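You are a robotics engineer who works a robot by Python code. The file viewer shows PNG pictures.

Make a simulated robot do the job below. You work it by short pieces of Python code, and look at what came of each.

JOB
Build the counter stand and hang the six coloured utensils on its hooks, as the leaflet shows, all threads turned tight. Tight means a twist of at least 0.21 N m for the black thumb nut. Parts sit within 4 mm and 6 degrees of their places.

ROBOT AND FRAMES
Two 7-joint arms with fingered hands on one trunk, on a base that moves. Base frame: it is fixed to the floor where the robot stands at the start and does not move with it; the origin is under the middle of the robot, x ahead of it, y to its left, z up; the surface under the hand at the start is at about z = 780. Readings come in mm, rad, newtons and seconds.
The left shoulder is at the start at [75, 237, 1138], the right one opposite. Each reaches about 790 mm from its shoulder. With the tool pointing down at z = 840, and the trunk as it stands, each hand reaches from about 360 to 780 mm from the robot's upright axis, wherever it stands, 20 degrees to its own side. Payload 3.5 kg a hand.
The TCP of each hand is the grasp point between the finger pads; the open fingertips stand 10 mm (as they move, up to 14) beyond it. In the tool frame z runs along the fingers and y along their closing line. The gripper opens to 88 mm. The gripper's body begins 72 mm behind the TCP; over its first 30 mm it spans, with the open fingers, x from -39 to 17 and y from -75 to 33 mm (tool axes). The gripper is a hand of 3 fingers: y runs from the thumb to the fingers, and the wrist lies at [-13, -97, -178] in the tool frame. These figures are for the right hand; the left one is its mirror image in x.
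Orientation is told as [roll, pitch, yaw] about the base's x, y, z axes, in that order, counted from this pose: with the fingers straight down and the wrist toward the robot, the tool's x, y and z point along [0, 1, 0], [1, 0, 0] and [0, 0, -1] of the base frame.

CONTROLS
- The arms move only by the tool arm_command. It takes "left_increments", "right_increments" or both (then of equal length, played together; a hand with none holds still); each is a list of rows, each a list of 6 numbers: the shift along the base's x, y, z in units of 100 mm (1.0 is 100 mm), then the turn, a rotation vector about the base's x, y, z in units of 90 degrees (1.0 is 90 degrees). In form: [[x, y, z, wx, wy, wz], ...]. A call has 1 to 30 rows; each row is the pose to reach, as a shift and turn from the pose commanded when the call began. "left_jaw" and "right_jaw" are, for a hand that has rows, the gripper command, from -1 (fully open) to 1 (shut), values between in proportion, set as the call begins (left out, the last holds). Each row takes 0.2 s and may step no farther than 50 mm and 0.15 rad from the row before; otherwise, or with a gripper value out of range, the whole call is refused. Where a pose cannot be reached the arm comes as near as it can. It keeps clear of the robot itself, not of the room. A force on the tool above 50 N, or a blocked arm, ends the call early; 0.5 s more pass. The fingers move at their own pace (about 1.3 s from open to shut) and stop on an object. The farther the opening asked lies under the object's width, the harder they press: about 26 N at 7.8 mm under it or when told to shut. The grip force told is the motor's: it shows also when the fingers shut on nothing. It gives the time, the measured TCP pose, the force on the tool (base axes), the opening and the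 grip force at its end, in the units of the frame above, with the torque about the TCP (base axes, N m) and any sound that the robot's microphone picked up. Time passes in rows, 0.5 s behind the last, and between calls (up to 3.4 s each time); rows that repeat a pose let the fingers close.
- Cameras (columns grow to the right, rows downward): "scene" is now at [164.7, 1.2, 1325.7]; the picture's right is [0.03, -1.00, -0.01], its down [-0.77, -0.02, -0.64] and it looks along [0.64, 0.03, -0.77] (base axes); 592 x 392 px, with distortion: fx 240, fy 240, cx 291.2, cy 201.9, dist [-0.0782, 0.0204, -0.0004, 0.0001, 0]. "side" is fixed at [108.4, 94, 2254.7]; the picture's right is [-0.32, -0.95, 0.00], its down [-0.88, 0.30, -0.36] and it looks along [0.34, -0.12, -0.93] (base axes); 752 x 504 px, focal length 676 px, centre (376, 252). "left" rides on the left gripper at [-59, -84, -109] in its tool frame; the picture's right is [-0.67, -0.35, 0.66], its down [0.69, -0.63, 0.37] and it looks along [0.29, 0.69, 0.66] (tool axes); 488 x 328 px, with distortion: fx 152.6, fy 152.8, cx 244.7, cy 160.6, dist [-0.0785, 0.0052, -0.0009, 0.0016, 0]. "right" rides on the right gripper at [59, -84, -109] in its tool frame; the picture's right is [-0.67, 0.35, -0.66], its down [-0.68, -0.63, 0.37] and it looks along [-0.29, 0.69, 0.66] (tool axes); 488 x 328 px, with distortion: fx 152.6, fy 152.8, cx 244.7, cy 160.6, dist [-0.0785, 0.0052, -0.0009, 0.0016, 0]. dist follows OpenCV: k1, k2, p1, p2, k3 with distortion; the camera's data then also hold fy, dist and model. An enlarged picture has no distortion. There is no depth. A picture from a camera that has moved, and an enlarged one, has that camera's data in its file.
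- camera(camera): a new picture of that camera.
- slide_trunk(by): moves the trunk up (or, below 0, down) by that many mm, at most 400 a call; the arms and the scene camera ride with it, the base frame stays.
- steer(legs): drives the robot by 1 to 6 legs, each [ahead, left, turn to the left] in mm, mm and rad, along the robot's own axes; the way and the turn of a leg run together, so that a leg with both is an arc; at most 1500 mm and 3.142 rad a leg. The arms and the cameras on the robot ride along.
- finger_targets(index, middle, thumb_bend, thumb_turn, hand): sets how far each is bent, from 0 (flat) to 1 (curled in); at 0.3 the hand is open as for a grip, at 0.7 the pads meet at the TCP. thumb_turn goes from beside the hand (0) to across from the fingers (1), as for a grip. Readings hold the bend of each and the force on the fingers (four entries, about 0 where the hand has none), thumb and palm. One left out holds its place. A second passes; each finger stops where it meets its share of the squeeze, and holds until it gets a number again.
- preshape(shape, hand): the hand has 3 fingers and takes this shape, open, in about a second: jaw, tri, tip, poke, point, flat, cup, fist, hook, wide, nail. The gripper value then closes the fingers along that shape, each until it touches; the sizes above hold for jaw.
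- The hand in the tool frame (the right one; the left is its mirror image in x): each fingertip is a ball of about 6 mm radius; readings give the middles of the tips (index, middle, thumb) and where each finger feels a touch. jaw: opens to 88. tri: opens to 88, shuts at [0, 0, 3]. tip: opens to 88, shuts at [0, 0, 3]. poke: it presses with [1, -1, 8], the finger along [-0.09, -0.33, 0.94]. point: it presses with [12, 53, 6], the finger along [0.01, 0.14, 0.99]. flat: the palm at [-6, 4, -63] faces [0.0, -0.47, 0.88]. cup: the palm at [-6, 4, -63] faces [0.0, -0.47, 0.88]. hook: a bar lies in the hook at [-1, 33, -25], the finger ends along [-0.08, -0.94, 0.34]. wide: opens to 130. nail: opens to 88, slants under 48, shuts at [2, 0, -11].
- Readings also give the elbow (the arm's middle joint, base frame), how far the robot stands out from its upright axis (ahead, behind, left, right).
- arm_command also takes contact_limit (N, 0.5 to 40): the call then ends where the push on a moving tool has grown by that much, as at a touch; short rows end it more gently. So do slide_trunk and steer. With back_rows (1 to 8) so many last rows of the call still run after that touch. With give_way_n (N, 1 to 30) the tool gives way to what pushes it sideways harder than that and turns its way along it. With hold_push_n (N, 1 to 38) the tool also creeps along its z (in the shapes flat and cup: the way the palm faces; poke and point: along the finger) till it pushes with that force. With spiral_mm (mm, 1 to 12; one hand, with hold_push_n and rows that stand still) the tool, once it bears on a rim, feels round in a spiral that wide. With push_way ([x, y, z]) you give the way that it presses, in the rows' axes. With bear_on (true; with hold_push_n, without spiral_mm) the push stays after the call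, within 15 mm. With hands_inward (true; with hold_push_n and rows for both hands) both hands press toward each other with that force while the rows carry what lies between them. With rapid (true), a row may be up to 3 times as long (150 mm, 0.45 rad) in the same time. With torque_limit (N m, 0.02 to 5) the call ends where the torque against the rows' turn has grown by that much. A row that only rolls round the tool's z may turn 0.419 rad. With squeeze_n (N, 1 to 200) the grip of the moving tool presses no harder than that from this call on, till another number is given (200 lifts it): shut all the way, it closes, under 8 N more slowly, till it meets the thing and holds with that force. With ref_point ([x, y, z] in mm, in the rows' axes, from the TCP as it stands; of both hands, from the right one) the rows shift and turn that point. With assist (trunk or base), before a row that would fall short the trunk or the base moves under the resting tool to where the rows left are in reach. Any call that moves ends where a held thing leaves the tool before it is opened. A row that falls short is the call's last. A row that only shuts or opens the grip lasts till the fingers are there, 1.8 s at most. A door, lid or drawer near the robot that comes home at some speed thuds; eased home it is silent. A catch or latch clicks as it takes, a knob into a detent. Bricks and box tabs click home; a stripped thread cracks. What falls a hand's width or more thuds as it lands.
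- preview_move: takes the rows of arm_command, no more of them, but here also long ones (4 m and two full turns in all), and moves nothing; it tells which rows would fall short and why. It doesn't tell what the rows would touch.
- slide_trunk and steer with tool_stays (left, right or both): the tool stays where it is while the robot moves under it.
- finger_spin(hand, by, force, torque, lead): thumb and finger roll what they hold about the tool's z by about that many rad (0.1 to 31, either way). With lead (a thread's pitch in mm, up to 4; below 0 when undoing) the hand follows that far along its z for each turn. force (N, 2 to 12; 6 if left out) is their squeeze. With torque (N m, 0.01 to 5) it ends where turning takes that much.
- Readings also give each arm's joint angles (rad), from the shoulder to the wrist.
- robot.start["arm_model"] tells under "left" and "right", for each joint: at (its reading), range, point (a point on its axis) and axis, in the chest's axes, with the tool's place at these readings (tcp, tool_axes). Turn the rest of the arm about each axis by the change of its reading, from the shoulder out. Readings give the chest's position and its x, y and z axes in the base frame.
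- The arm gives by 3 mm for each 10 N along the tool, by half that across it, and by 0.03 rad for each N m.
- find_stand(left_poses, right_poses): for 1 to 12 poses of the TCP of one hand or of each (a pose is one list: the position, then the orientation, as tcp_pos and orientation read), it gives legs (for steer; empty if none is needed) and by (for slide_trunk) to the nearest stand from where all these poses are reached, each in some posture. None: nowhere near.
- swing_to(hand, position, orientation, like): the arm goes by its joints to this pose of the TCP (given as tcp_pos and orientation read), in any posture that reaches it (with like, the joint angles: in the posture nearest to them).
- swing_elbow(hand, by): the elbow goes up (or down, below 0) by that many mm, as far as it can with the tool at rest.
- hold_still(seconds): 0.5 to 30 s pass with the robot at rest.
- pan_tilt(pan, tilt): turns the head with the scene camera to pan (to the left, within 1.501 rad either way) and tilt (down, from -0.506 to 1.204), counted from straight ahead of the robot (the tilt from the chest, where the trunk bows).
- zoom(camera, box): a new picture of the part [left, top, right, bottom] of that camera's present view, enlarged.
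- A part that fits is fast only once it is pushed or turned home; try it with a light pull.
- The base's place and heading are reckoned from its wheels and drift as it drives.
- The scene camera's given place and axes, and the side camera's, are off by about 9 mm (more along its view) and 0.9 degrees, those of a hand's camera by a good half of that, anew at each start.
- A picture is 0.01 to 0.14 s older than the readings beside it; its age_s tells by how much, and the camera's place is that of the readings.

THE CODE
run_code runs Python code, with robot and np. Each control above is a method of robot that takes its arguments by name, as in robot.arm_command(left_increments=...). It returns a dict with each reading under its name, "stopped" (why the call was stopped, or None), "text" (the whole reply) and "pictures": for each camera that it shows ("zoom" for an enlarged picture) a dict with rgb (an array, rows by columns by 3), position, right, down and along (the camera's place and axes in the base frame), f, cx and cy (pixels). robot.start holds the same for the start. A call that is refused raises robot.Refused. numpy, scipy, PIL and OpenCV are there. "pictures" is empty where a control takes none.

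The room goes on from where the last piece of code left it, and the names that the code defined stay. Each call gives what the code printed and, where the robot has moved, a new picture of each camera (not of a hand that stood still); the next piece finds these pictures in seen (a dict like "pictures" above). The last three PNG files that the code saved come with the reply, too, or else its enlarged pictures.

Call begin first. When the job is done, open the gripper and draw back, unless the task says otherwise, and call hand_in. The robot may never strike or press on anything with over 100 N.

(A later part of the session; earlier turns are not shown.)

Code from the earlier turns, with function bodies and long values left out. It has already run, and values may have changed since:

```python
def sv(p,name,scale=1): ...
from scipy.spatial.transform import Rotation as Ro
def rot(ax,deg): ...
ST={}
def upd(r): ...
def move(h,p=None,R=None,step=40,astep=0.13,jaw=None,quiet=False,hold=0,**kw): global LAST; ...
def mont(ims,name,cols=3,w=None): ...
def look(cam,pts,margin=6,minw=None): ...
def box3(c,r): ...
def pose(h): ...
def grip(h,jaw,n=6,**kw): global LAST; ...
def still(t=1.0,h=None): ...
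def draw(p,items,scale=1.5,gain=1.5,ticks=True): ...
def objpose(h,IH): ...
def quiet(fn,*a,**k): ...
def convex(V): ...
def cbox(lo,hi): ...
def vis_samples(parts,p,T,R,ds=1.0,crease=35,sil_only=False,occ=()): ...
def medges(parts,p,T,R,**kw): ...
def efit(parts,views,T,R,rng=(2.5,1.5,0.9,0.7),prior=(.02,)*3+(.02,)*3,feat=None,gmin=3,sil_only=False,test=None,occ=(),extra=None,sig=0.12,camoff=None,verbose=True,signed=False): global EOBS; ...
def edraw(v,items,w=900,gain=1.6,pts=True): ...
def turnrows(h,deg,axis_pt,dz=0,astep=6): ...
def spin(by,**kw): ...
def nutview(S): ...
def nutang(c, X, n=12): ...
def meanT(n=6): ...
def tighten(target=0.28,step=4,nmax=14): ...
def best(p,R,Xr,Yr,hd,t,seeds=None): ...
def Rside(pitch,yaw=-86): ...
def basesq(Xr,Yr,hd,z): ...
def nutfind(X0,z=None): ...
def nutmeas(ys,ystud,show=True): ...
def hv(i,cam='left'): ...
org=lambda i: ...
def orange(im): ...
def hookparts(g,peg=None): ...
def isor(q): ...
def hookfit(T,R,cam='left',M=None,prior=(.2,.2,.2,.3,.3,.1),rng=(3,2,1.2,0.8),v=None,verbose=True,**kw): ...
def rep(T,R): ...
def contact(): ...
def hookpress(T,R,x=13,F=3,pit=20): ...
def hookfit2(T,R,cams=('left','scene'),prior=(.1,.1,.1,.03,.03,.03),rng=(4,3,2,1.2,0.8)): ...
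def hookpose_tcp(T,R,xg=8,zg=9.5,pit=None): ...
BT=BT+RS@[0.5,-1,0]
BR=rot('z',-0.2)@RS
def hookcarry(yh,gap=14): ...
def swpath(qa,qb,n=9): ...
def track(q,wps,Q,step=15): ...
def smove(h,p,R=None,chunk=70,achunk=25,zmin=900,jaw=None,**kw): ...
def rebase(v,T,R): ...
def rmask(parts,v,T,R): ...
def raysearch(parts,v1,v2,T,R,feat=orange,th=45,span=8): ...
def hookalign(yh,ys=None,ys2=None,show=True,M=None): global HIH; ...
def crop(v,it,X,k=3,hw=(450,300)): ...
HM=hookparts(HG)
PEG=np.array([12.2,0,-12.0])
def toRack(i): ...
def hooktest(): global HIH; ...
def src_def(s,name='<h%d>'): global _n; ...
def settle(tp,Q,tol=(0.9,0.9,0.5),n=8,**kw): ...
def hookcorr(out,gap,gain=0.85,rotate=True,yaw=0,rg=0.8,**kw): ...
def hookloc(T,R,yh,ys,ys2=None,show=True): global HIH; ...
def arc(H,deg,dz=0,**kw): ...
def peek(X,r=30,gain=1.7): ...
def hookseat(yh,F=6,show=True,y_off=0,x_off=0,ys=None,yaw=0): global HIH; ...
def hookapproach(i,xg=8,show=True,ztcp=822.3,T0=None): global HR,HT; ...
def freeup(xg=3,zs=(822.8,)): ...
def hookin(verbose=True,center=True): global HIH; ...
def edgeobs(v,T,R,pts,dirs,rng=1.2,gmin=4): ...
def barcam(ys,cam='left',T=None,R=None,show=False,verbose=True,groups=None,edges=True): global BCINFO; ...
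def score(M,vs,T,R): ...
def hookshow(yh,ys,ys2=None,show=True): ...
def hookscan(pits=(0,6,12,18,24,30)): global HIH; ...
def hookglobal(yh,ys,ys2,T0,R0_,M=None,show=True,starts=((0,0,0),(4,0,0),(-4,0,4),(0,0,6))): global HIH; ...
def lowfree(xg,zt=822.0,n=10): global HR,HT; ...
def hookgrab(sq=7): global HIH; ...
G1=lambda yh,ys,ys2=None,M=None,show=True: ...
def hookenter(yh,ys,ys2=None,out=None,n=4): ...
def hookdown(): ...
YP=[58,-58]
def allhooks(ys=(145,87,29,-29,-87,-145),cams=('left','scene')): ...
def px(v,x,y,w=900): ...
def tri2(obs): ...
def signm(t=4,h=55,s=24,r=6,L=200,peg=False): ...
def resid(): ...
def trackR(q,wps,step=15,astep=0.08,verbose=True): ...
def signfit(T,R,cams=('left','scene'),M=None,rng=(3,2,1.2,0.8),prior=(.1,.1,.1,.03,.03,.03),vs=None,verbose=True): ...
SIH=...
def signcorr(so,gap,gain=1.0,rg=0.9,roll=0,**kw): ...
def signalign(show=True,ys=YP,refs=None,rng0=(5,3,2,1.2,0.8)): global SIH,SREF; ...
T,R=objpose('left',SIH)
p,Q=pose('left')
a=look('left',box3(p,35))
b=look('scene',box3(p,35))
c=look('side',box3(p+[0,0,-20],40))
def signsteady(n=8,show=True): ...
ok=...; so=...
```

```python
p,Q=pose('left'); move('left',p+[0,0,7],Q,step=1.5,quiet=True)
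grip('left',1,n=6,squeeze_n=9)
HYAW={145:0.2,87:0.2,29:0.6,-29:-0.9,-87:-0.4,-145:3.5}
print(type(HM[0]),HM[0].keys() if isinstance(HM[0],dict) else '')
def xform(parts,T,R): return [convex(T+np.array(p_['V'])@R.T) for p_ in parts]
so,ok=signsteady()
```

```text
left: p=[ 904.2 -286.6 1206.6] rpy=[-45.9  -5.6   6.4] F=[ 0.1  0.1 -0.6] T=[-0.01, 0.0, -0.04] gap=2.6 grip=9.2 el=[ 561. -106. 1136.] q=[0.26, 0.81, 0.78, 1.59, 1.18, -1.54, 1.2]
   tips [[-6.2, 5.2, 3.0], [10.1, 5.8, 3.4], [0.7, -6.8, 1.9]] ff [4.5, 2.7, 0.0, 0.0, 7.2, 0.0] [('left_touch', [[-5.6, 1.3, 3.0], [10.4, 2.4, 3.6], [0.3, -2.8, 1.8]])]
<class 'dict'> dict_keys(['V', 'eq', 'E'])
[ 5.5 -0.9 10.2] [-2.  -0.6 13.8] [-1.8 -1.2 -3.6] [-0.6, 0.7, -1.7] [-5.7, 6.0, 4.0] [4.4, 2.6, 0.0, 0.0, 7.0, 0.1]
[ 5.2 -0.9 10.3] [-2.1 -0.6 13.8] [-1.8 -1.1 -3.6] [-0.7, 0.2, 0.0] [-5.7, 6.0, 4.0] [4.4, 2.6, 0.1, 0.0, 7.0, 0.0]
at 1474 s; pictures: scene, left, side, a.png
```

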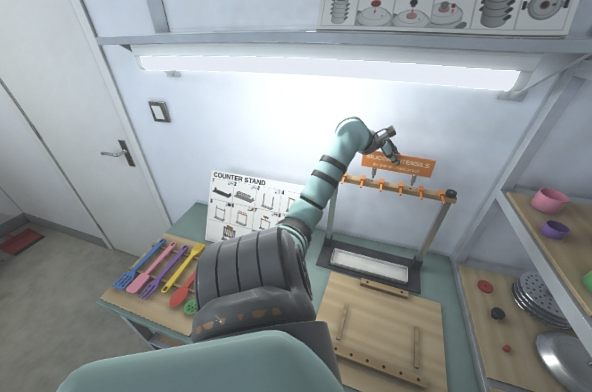

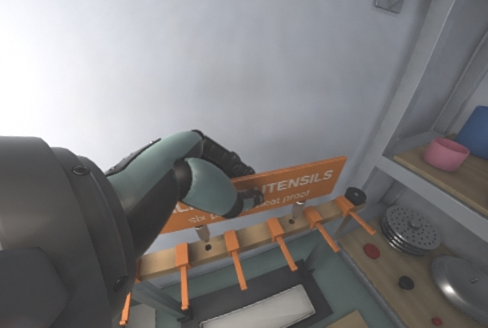

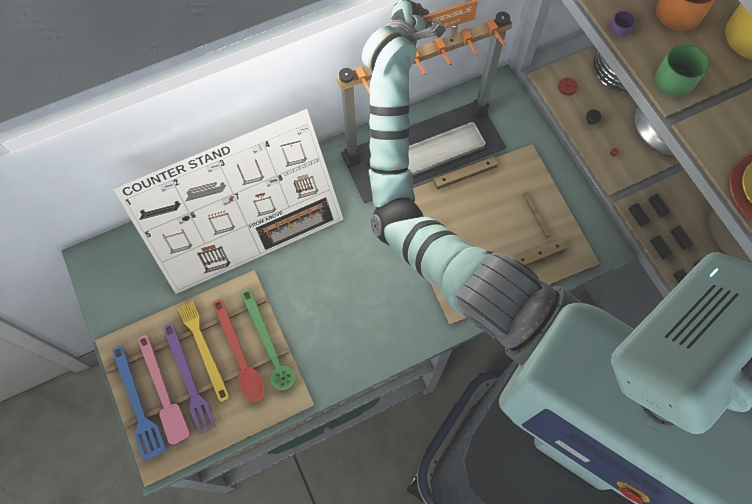

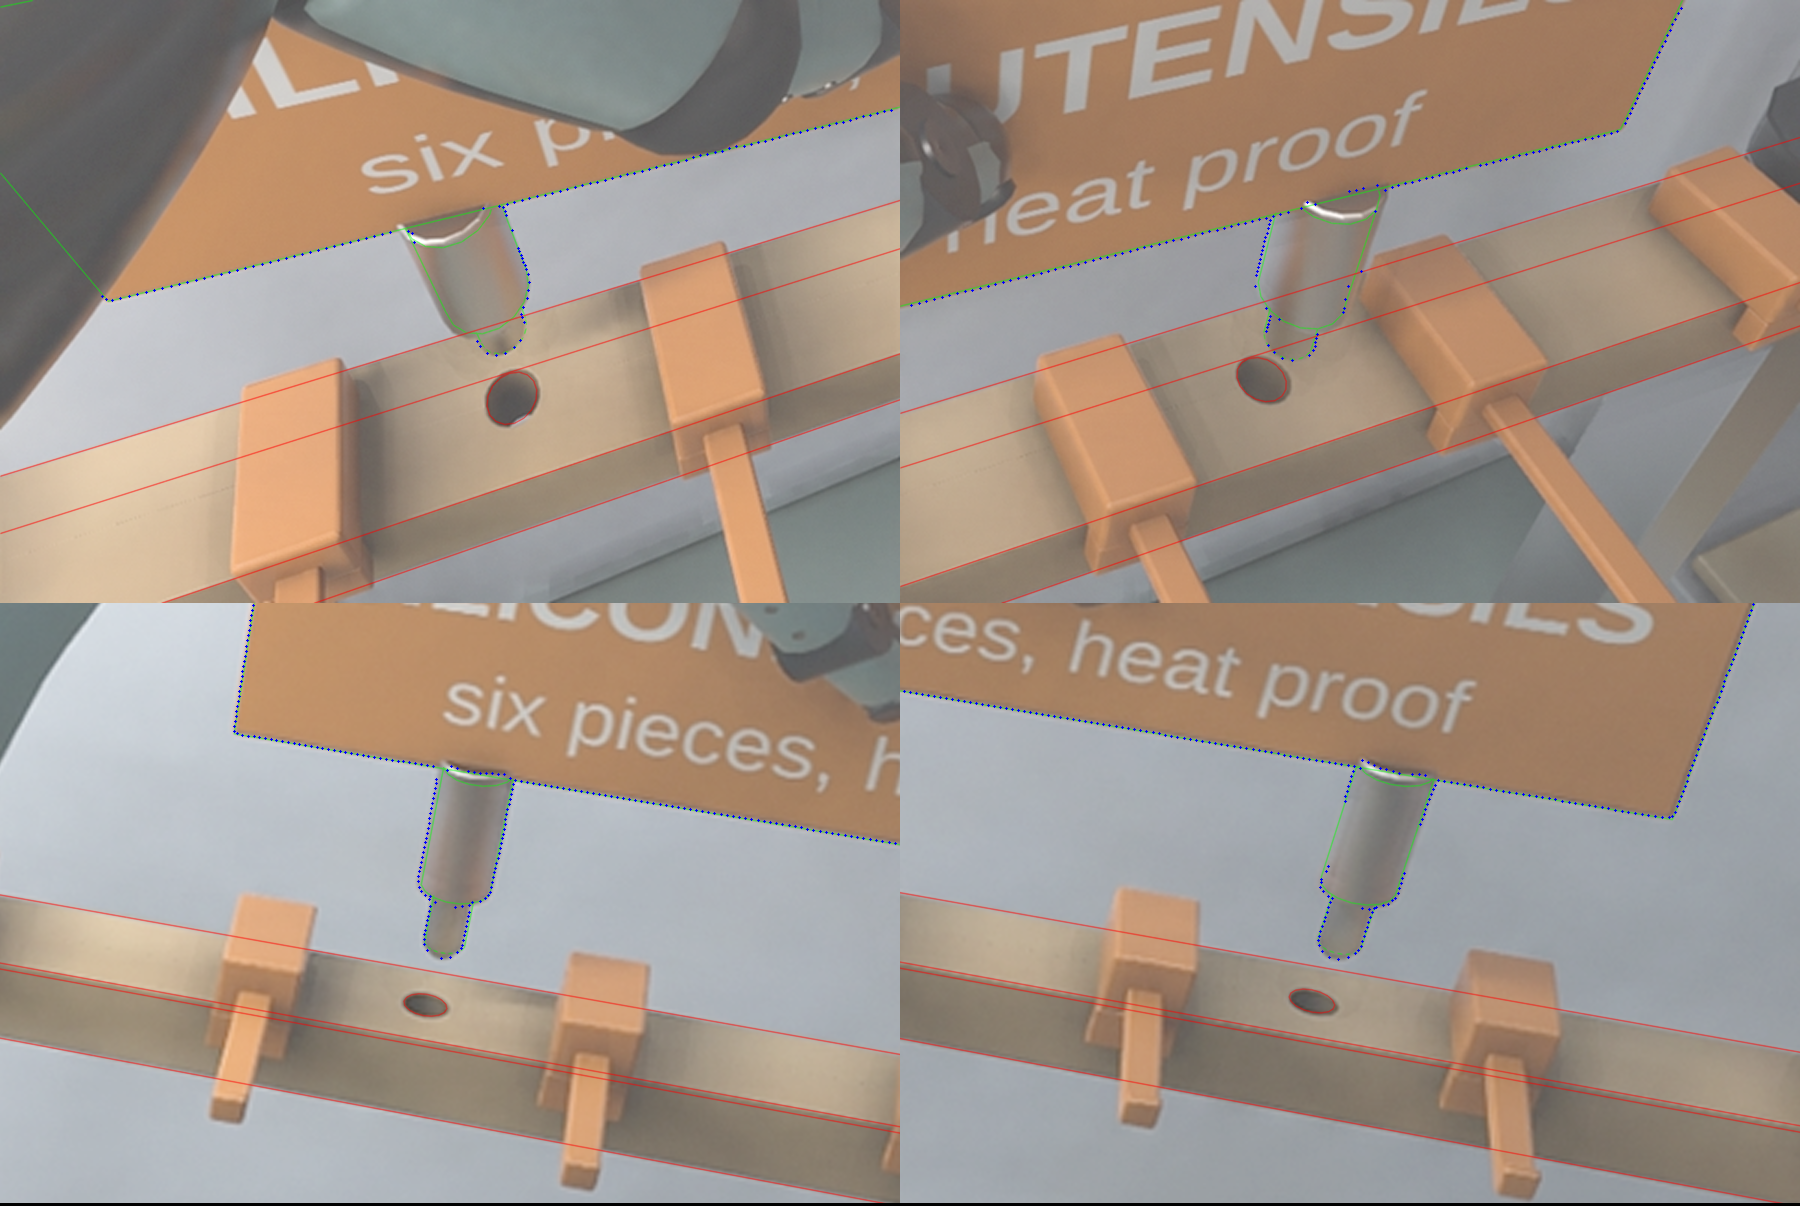

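```python
ref={c:barcam(YP,cam=c)[:2] for c in('left','scene')}
HPOSE={}
for y in (87,29,-29,-87,-145):
    T=BT+BR@[-12.6,y,0.5]; R=BR@rot('z',HYAW[y])
    vs=[rebase(look(c,[T+R@[x,yy,z] for x in(-48,25) for yy in(-10,10) for z in(-12,14)],4),*ref[c])[0] for c in ref]
    T,R=efit(HM,vs,T,R,feat=orange,signed=True,sil_only=True,gmin=2,prior=(.5,.5,.5,.1,.1,.1),rng=(2,1.2,0.8),test=isor,verbose=False,dil=0.3)
    HPOSE[y]=(BR.T@(T-BT),BR.T@R); print(y,BR.T@(T+R@PEG-BT)-[0,y,0],Ro.from_matrix(BR.T@R).as_euler('ZYX',degrees=True))
def hookref(cam,ys=(87,29,-29,-87),T=None,R=None,verbose=False,rng=(3,2,1.2,0.8)):
    M=sum([xform(HM,*HPOSE[y]) for y in ys],[]); T=BT.copy() if T is None else T; R=BR.copy() if R is None else R
    half=[ys[:len(ys)//2],ys[len(ys)//2:]] if len(ys)>2 else [ys]
    vs=[look(cam,[T+R@[x,y+dy,z] for x in(-60,12) for y in g for dy in(-10,10) for z in(-10,14)],4) for g in half]
    T,R=efit(M,vs,T,R,feat=orange,signed=True,sil_only=True,gmin=2,prior=(.3,.3,.3,1,1.5,1),rng=rng,test=isor,verbose=verbose,dil=0.3)
    return T,R
HRB={}
for c in ref:
    T,R=hookref(c,verbose=True); print(c,BR.T@(T-ref[c][0]),np.degrees(Ro.from_matrix(ref[c][1].T@R).as_rotvec())); HRB[c]=(R.T@(ref[c][0]-T),R.T@ref[c][1])
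def hrefs(cams=('left','scene'),ys=(87,29,-29,-87)):
    o={}
    for c in cams:
        T,R=hookref(c,ys,T=BT+BR@([2.5,-0.4,-0.2] if c=='scene' else [0,0,0])); o[c]=(T+R@HRB[c][0],R@HRB[c][1])
    return o
o=signalign(show=False,refs=hrefs())
```

```text
barcam left [np.float64(58.0), np.float64(-58.0)] edges 105 rms 0.58 dT [-0.4 -0.7  1.1] drot [-0.1 -0.1  0.1]
barcam scene [np.float64(58.0), np.float64(-58.0)] edges 129 rms 0.30 dT [ 2.6 -0.5 -0.1] drot [-0.1  0.  -0.1]
87 [ -1.1   0.1 -11.2] [0.4 1.8 0.5]
29 [ -0.5  -0.1 -11.4] [ 0.4 -0.2  0.3]
-29 [ -0.4  -0.2 -11.4] [-0.9 -0.4  0. ]
-87 [ -0.4  -0.4 -11.5] [-0.5 -0.2 -0.4]
-145 [ -0.3  -0.  -11.5] [ 3.4 -0.5  1. ]
 efit n [435, 386] med 0.09 inl 0.85 sd [0.  0.  0.1 0.  0.1 0. ] dil [ 0. -0.]
left [-0.1  0.1  0.4] [ 0.1 -0.5  0.1]
 efit n [561, 574] med 0.13 inl 0.73 sd [0.1 0.  0.1 0.  0.1 0. ] dil [ 0. -0.]
scene [ 0.7 -0.1 -0.5] [-0.  0. -0.]
pegs L [ 5.4 -0.9 10.3] R [-2.1 -0.6 13.8] (plate only [ 5.8 -0.8 10.4] [-1.6 -0.5 13.9] ) rot [-1.8 -1.4 -3.7] F [-0.7, 0.2, 0.0] [94, 109, 465, 528, 497, 570] refs [(array([-0.4, -0.8,  0.9]), array([-0.2,  0.1,  0.1])), (array([ 2.4, -0.5, -0. ]), array([-0.1,  0.1, -0.1]))]
at 1474 s; pictures: 3594_zoom.png, 3596_zoom.png, 3598_zoom.png
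```

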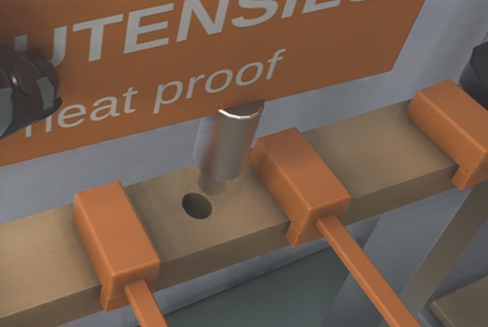

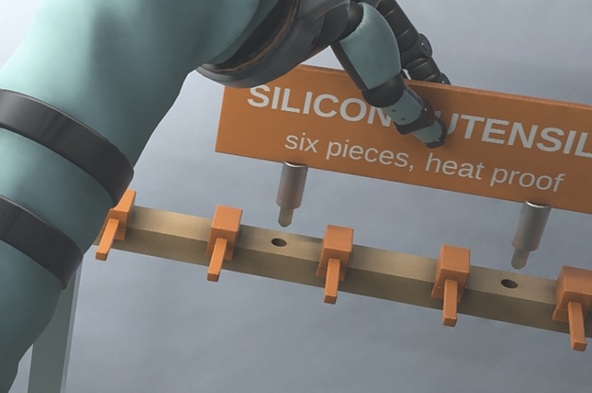

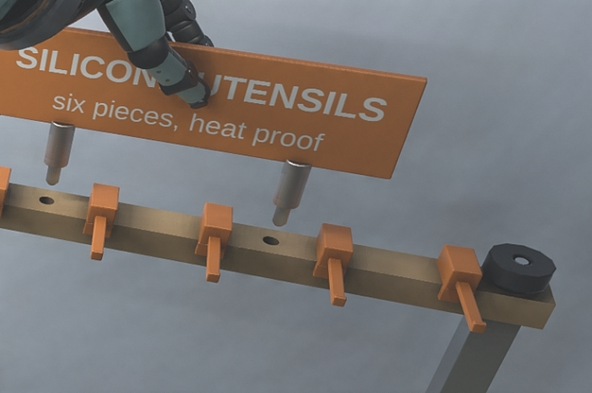

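```python
def signsteady(n=8,show=True):
    prev_=None
    for k in range(n):
        upd(robot.hold_still(seconds=0.6)); o=quiet(signalign,show=show,refs=hrefs())
        print(o[0][0],o[0][1],o[1],ST['left_wrist_force'],ST['left_fingertips'][0],ST['left_finger forces'])
        if prev_ is not None and np.abs(np.array(o[0])-np.array(prev_[0])).max()<0.5: return o,True
        prev_=o
    return o,False
signcorr(o,6,roll=-1.3,step=1.0); so,ok=signsteady()
```

```text
[-0.3  1.3  5.5] [2.5 1.3 7.2] [-0.8 -1.2  1.4] [0.2, 0.3, -0.5] [-6.4, 4.9, 3.3] [4.9, 2.1, 0.0, 0.0, 7.2, 0.0]
[1.2 0.3 4.9] [2.1 0.4 7.8] [-1.4 -1.6  0.5] [0.1, 0.2, -1.0] [-6.4, 4.9, 3.3] [5.1, 2.0, 0.0, 0.0, 7.1, 0.1]
[ 1.9 -0.1  4.7] [ 2.  -0.1  8.3] [-1.8 -1.9  0.1] [-0.3, 0.3, -0.8] [-6.4, 4.9, 3.3] [5.1, 2.1, 0.1, 0.0, 7.2, 0.0]
[ 2.2 -0.2  4.6] [ 2.2 -0.1  8.2] [-1.8 -2.   0. ] [0.2, -0.2, -0.9] [-6.4, 4.9, 3.3] [5.1, 2.2, 0.1, 0.1, 7.2, 0.1]
at 1478 s; pictures: scene, left, side, a.png
```

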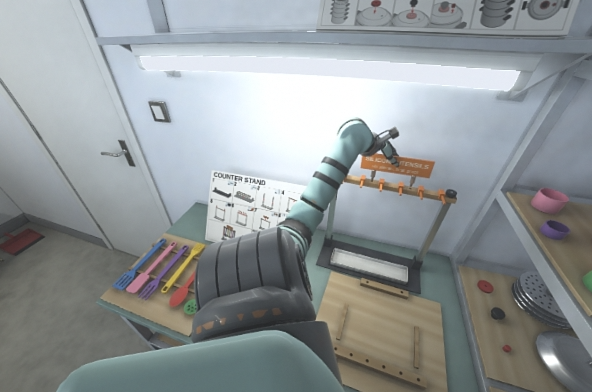

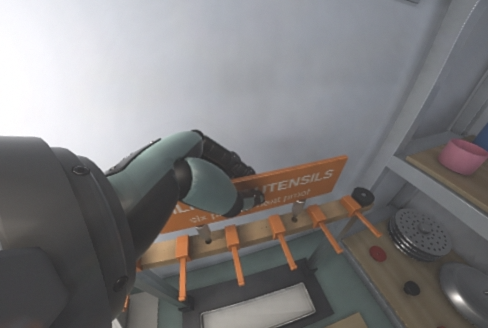

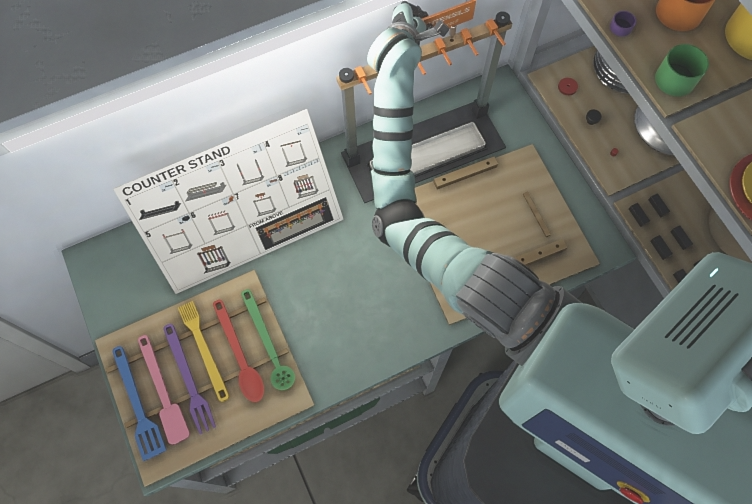

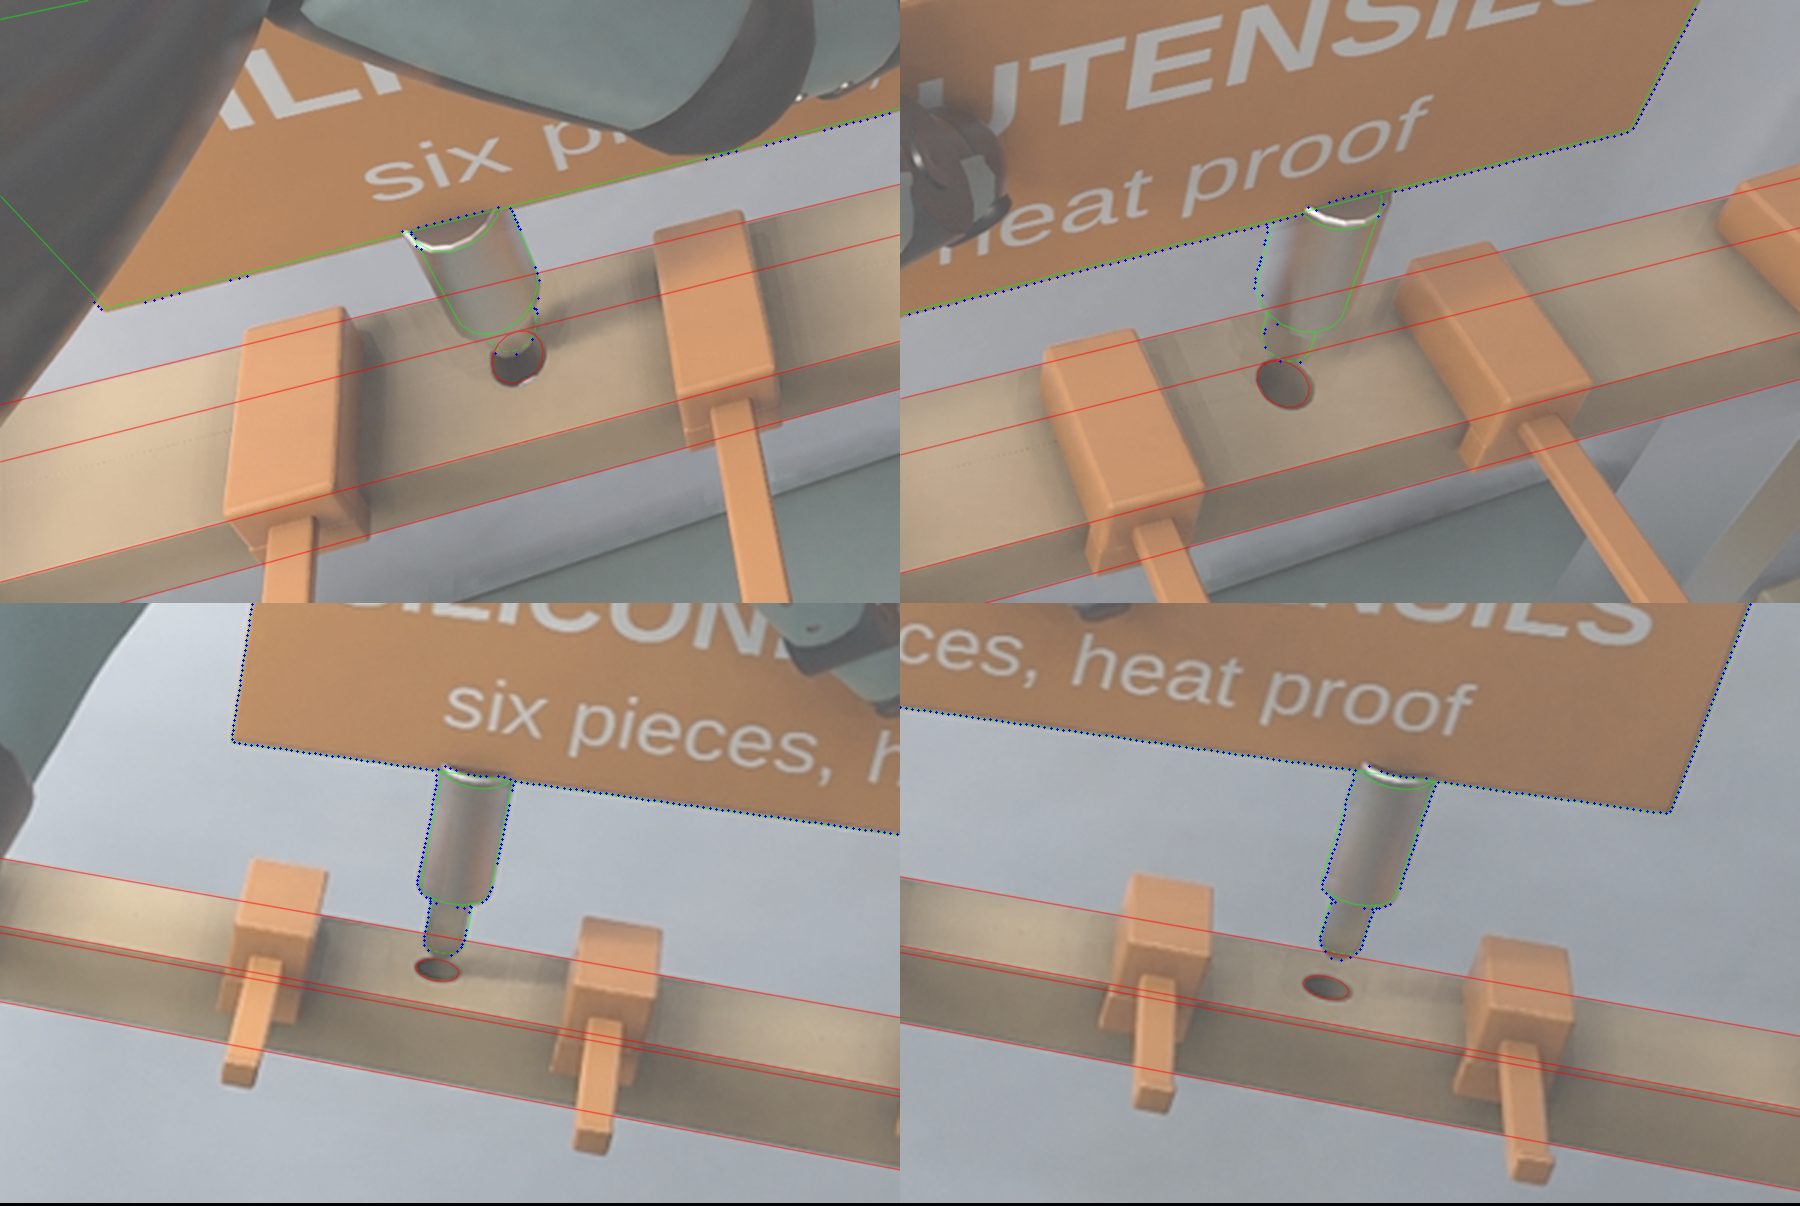

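```python
signcorr(so,3.6,roll=-1.5,rg=0.6,step=0.8); so,ok=signsteady()
```

```text
[-3.   0.1  2. ] [-0.6  0.1  3.9] [-0.9  0.5  1.2] [-0.3, -0.1, -1.3] [-6.4, 4.9, 3.3] [5.3, 1.9, 0.0, 0.0, 7.5, 0.0]
[-3.1  0.1  2.1] [-0.7  0.1  4. ] [-1.   0.5  1.2] [-1.1, -0.7, -0.8] [-6.4, 4.9, 3.3] [5.4, 2.1, 0.0, 0.1, 7.4, 0.0]
at 1480 s; pictures: scene, left, side, a.png
```

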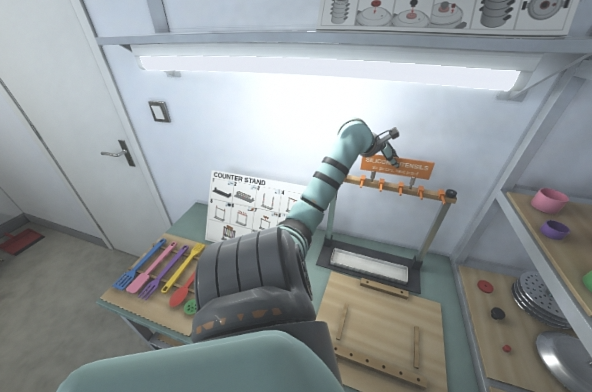

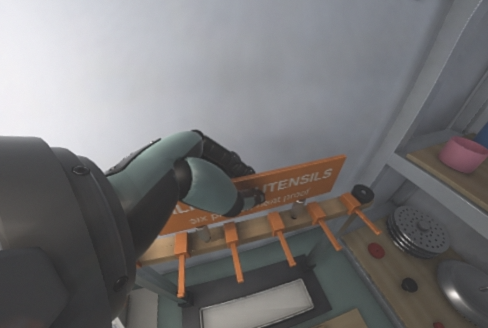

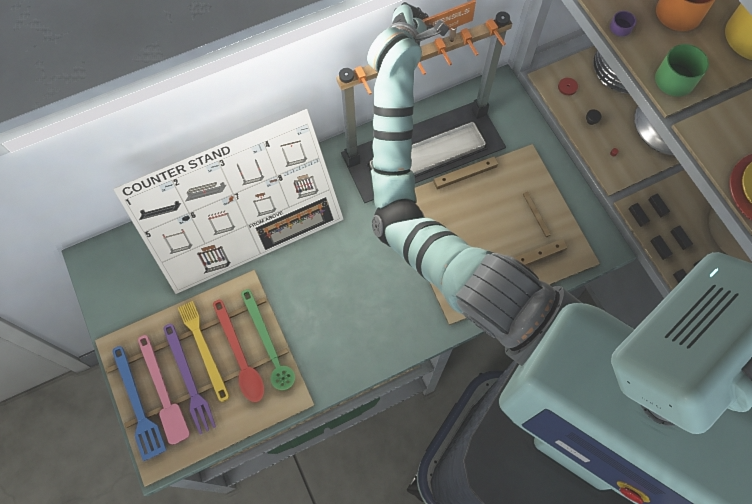

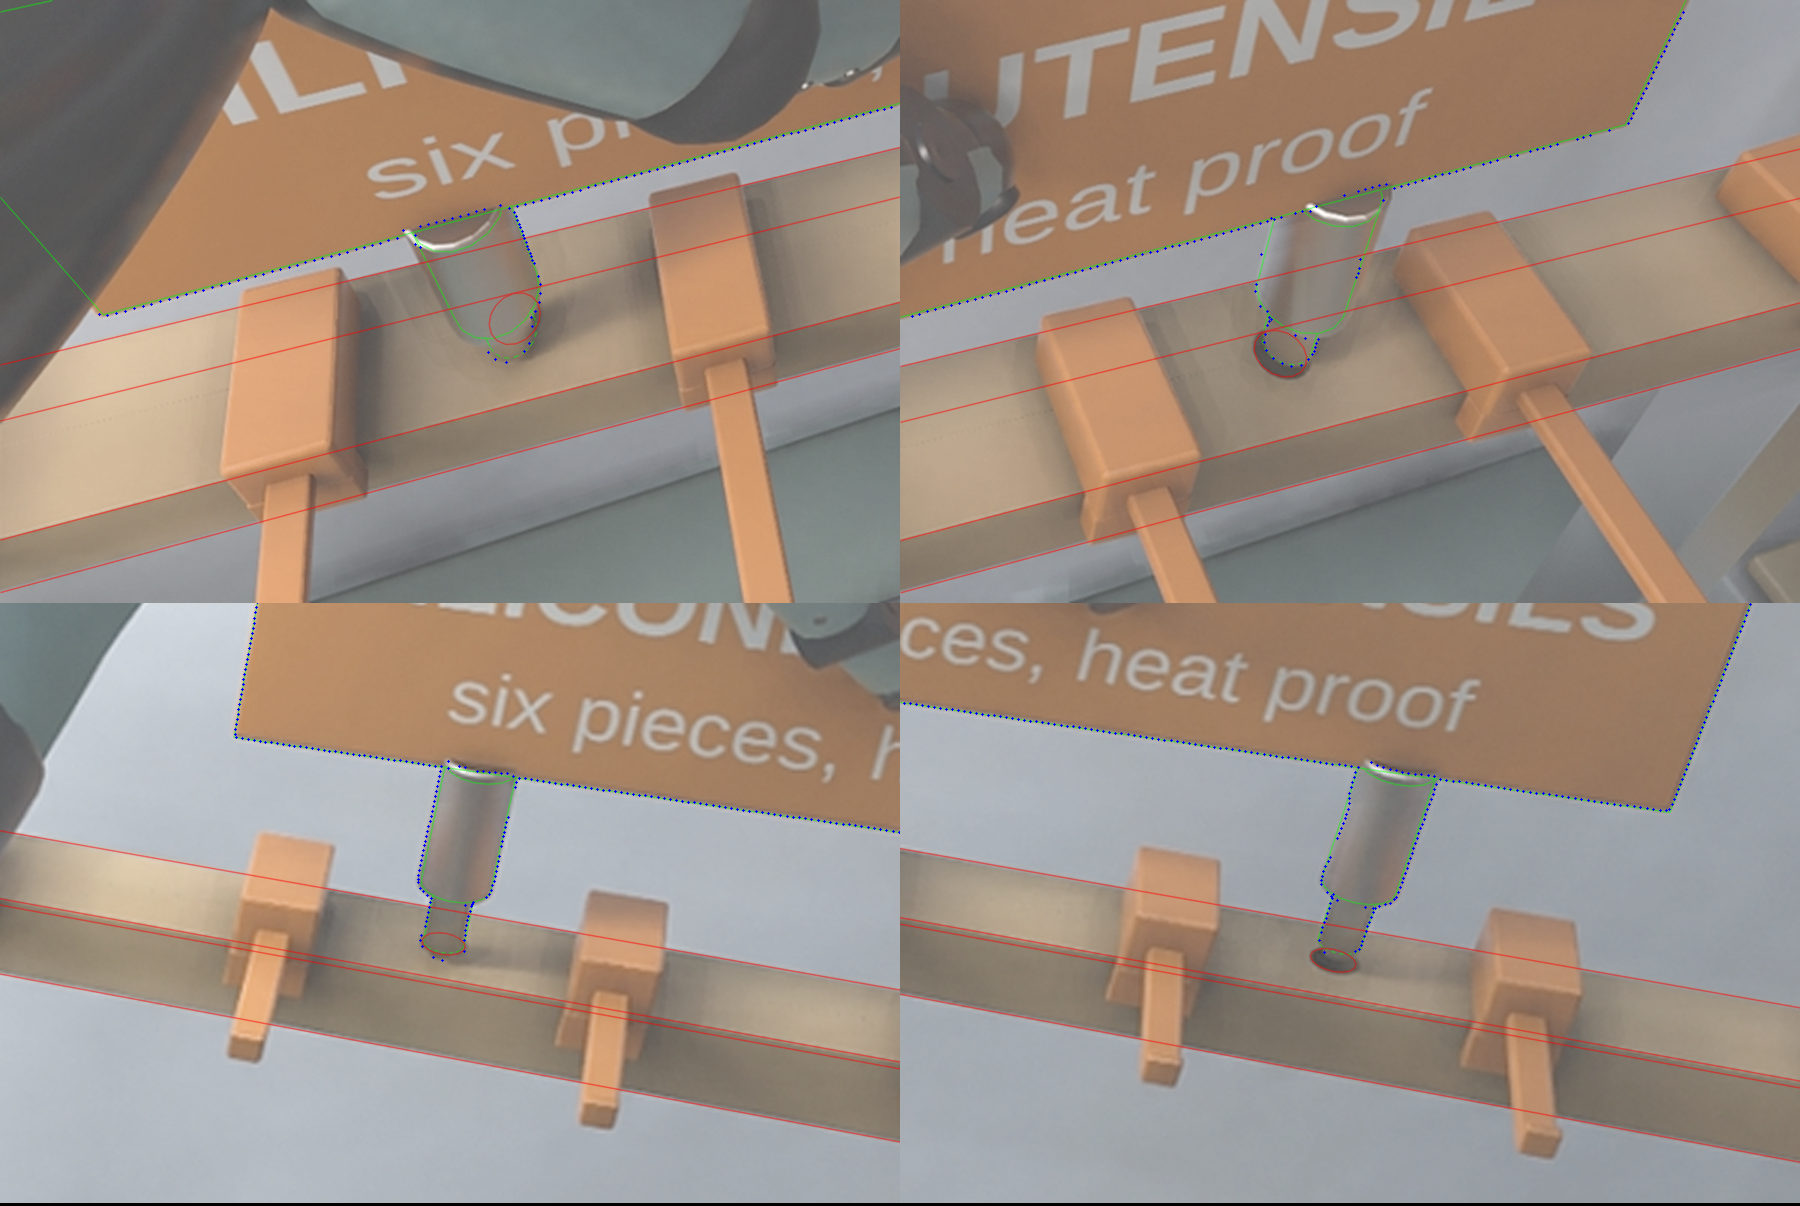

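```python
for k in range(4):
    signcorr(so,3.0,gain=0.75,roll=-1.0,rg=0.5,step=0.7); so,ok=signsteady()
    if ok and np.abs(np.array(so[0])[:,:2]).max()<0.9: break
```

```text
[-2.7 -0.9  2.1] [-1.2 -0.8  4.5] [-1.2  0.7  0.8] [-0.2, -0.1, -0.6] [-6.4, 4.9, 3.3] [5.4, 2.1, 0.0, 0.1, 7.4, 0.1]
[-3.1  0.2  2. ] [-0.9  0.2  3.9] [-0.9  0.3  1.1] [0.3, -0.4, -0.3] [-4.2, 5.6, 2.9] [5.9, 1.7, 0.0, 0.0, 7.6, 0.1]
[-3.1  0.2  1.9] [-0.9  0.2  3.8] [-0.9  0.3  1.1] [-0.2, 0.5, -0.7] [-4.8, 5.3, 2.1] [5.8, 1.7, 0.1, 0.0, 7.5, 0.1]
[-0.3 -0.9  1.7] [ 0.6 -0.8  5.7] [-2.  -0.1  0.5] [-0.3, -0.1, -0.6] [-4.8, 5.3, 2.1] [5.2, 2.1, 0.0, 0.1, 7.2, 0.0]
[-0.4 -0.9  1.6] [ 0.6 -0.9  5.7] [-2.   0.1  0.5] [-0.8, 0.3, 0.0] [-4.8, 5.3, 2.1] [5.2, 2.2, 0.0, 0.1, 7.2, 0.1]
[ 0.3 -0.3  0.8] [ 1.2 -0.2  4.9] [-2.  -0.   0.5] [-0.1, 0.0, -1.2] [-4.8, 5.3, 2.1] [5.2, 2.1, 0.0, 0.0, 7.4, 0.0]
[ 0.4 -0.2  0.9] [ 1.3 -0.2  5. ] [-2.  -0.2  0.5] [0.8, -0.6, -0.2] [-4.8, 5.3, 2.1] [5.2, 2.2, 0.1, 0.0, 7.3, 0.1]
[-0.2 -0.9  1.7] [-0.2 -0.9  4.9] [-1.6  0.1  0. ] [0.1, 0.5, -0.2] [-4.8, 5.3, 2.1] [5.2, 2.1, 0.1, 0.0, 7.3, 0.0]
[-0.1 -1.   1.6] [-0.1 -0.9  4.8] [-1.6  0.2  0. ] [-0.4, 0.7, -0.8] [-4.8, 5.3, 2.1] [5.2, 2.1, 0.0, 0.0, 7.3, 0.1]
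at 1488 s; pictures: scene, side, a.png
```

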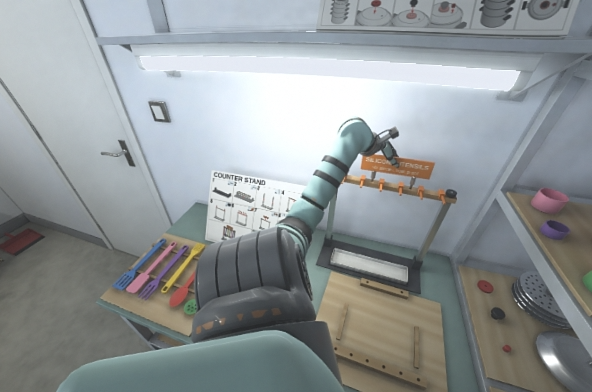

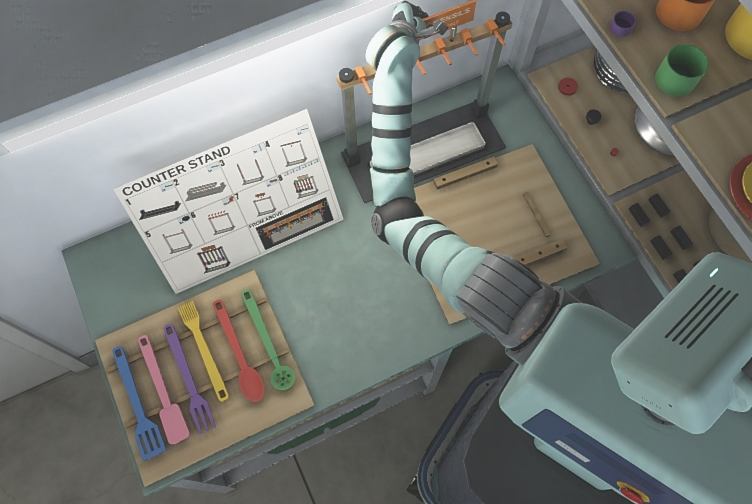

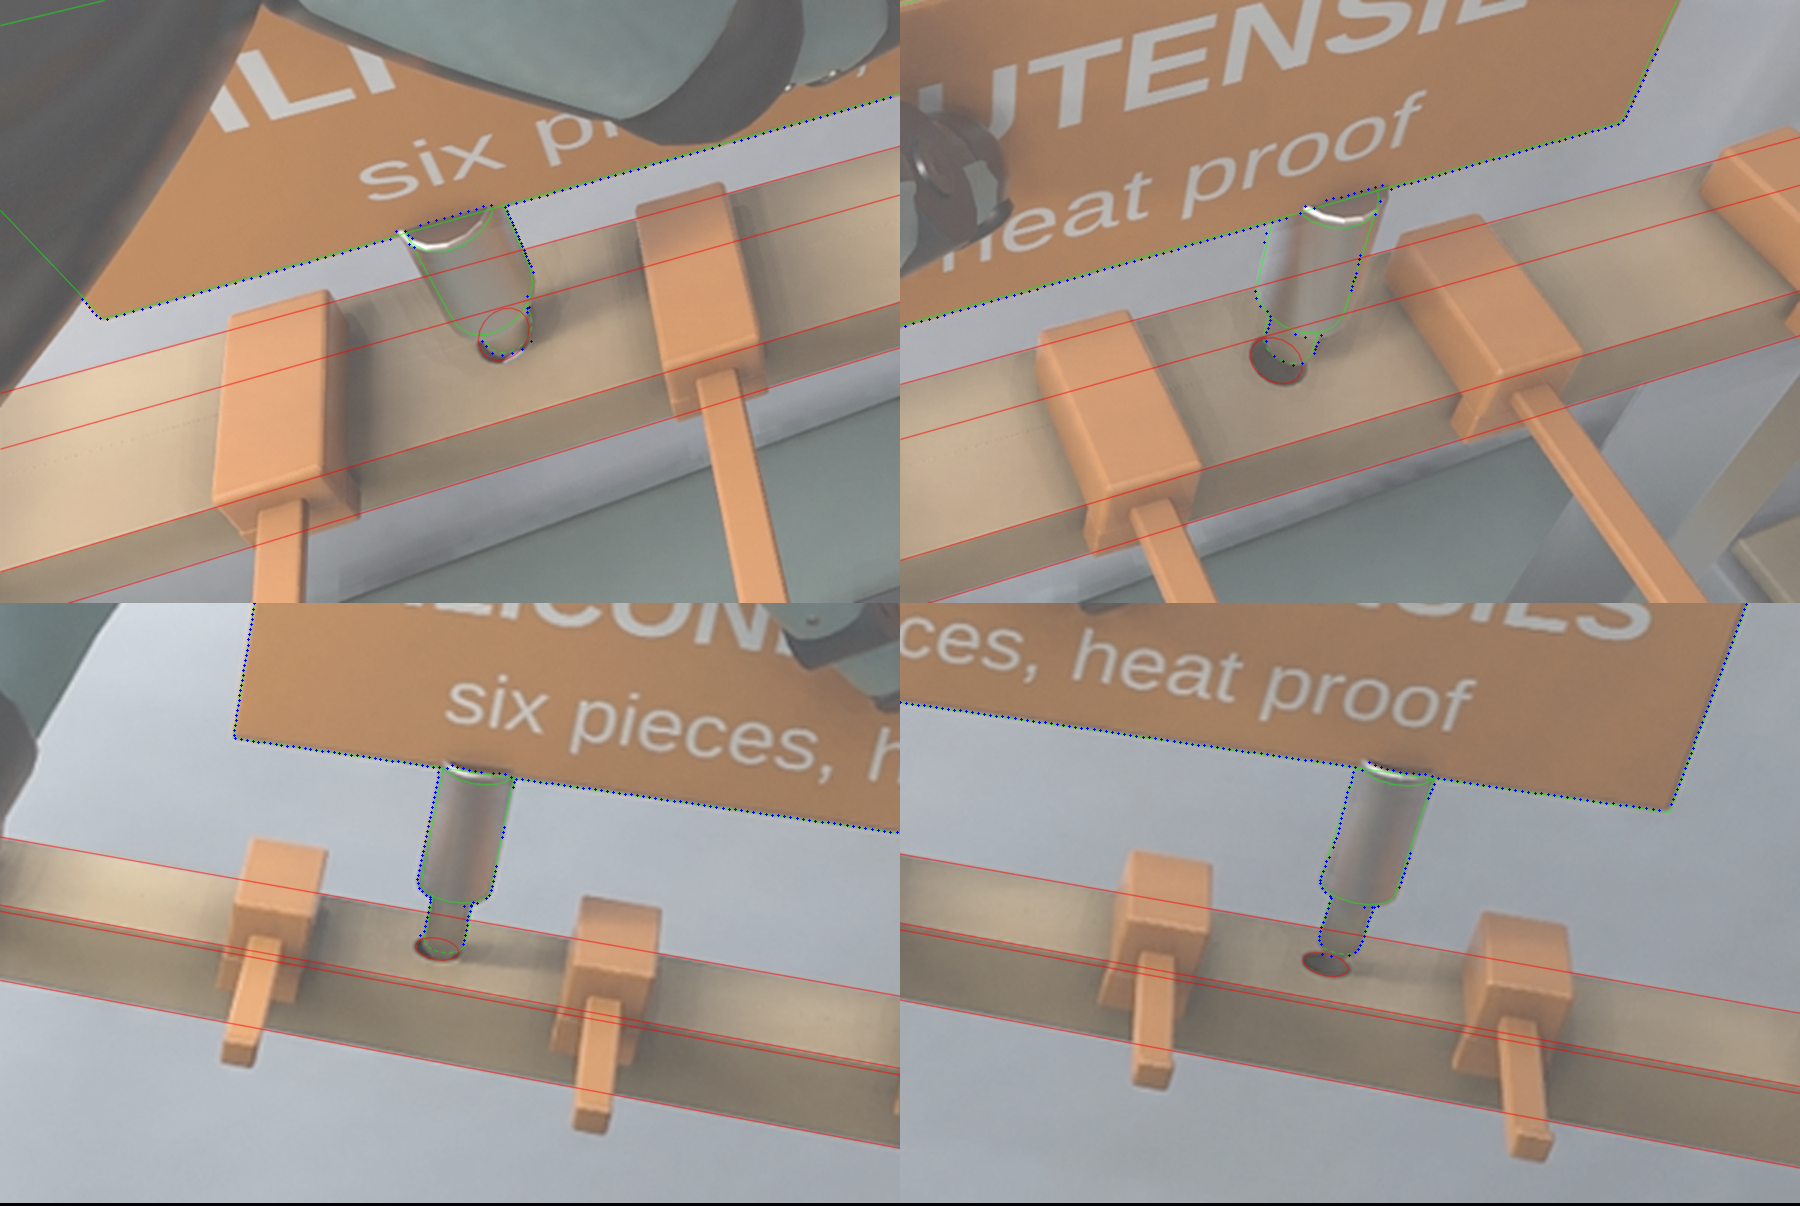

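```python
p,Q=pose('left'); r=move('left',p+BR@[0,0.9,-3.6],Q,step=0.8,contact_limit=2.5); so,ok=signsteady()
```

```text
left: p=[ 903.1 -285.7 1195.7] rpy=[-44.4  -3.2   8.3] F=[-0.2 -0.6 -0.8] T=[0.02, -0.01, 0.02] gap=3.5 grip=9.0 el=[ 563. -101. 1137.] q=[0.26, 0.81, 0.76, 1.59, 1.15, -1.56, 1.26]
[-0.   0.1 -1.7] [-0.2  0.2  1.8] [-1.7  0.2 -0.1] [-0.6, 0.0, -1.1] [-4.8, 5.3, 2.1] [5.2, 2.2, 0.0, 0.0, 7.3, 0.0]
[ 0.1  0.2 -1.6] [-0.1  0.3  2. ] [-1.8  0.1 -0.1] [0.5, 0.3, 0.4] [-4.8, 5.3, 2.1] [5.2, 2.2, 0.0, 0.0, 7.3, 0.1]
at 1491 s; pictures: scene, side, a.png
```

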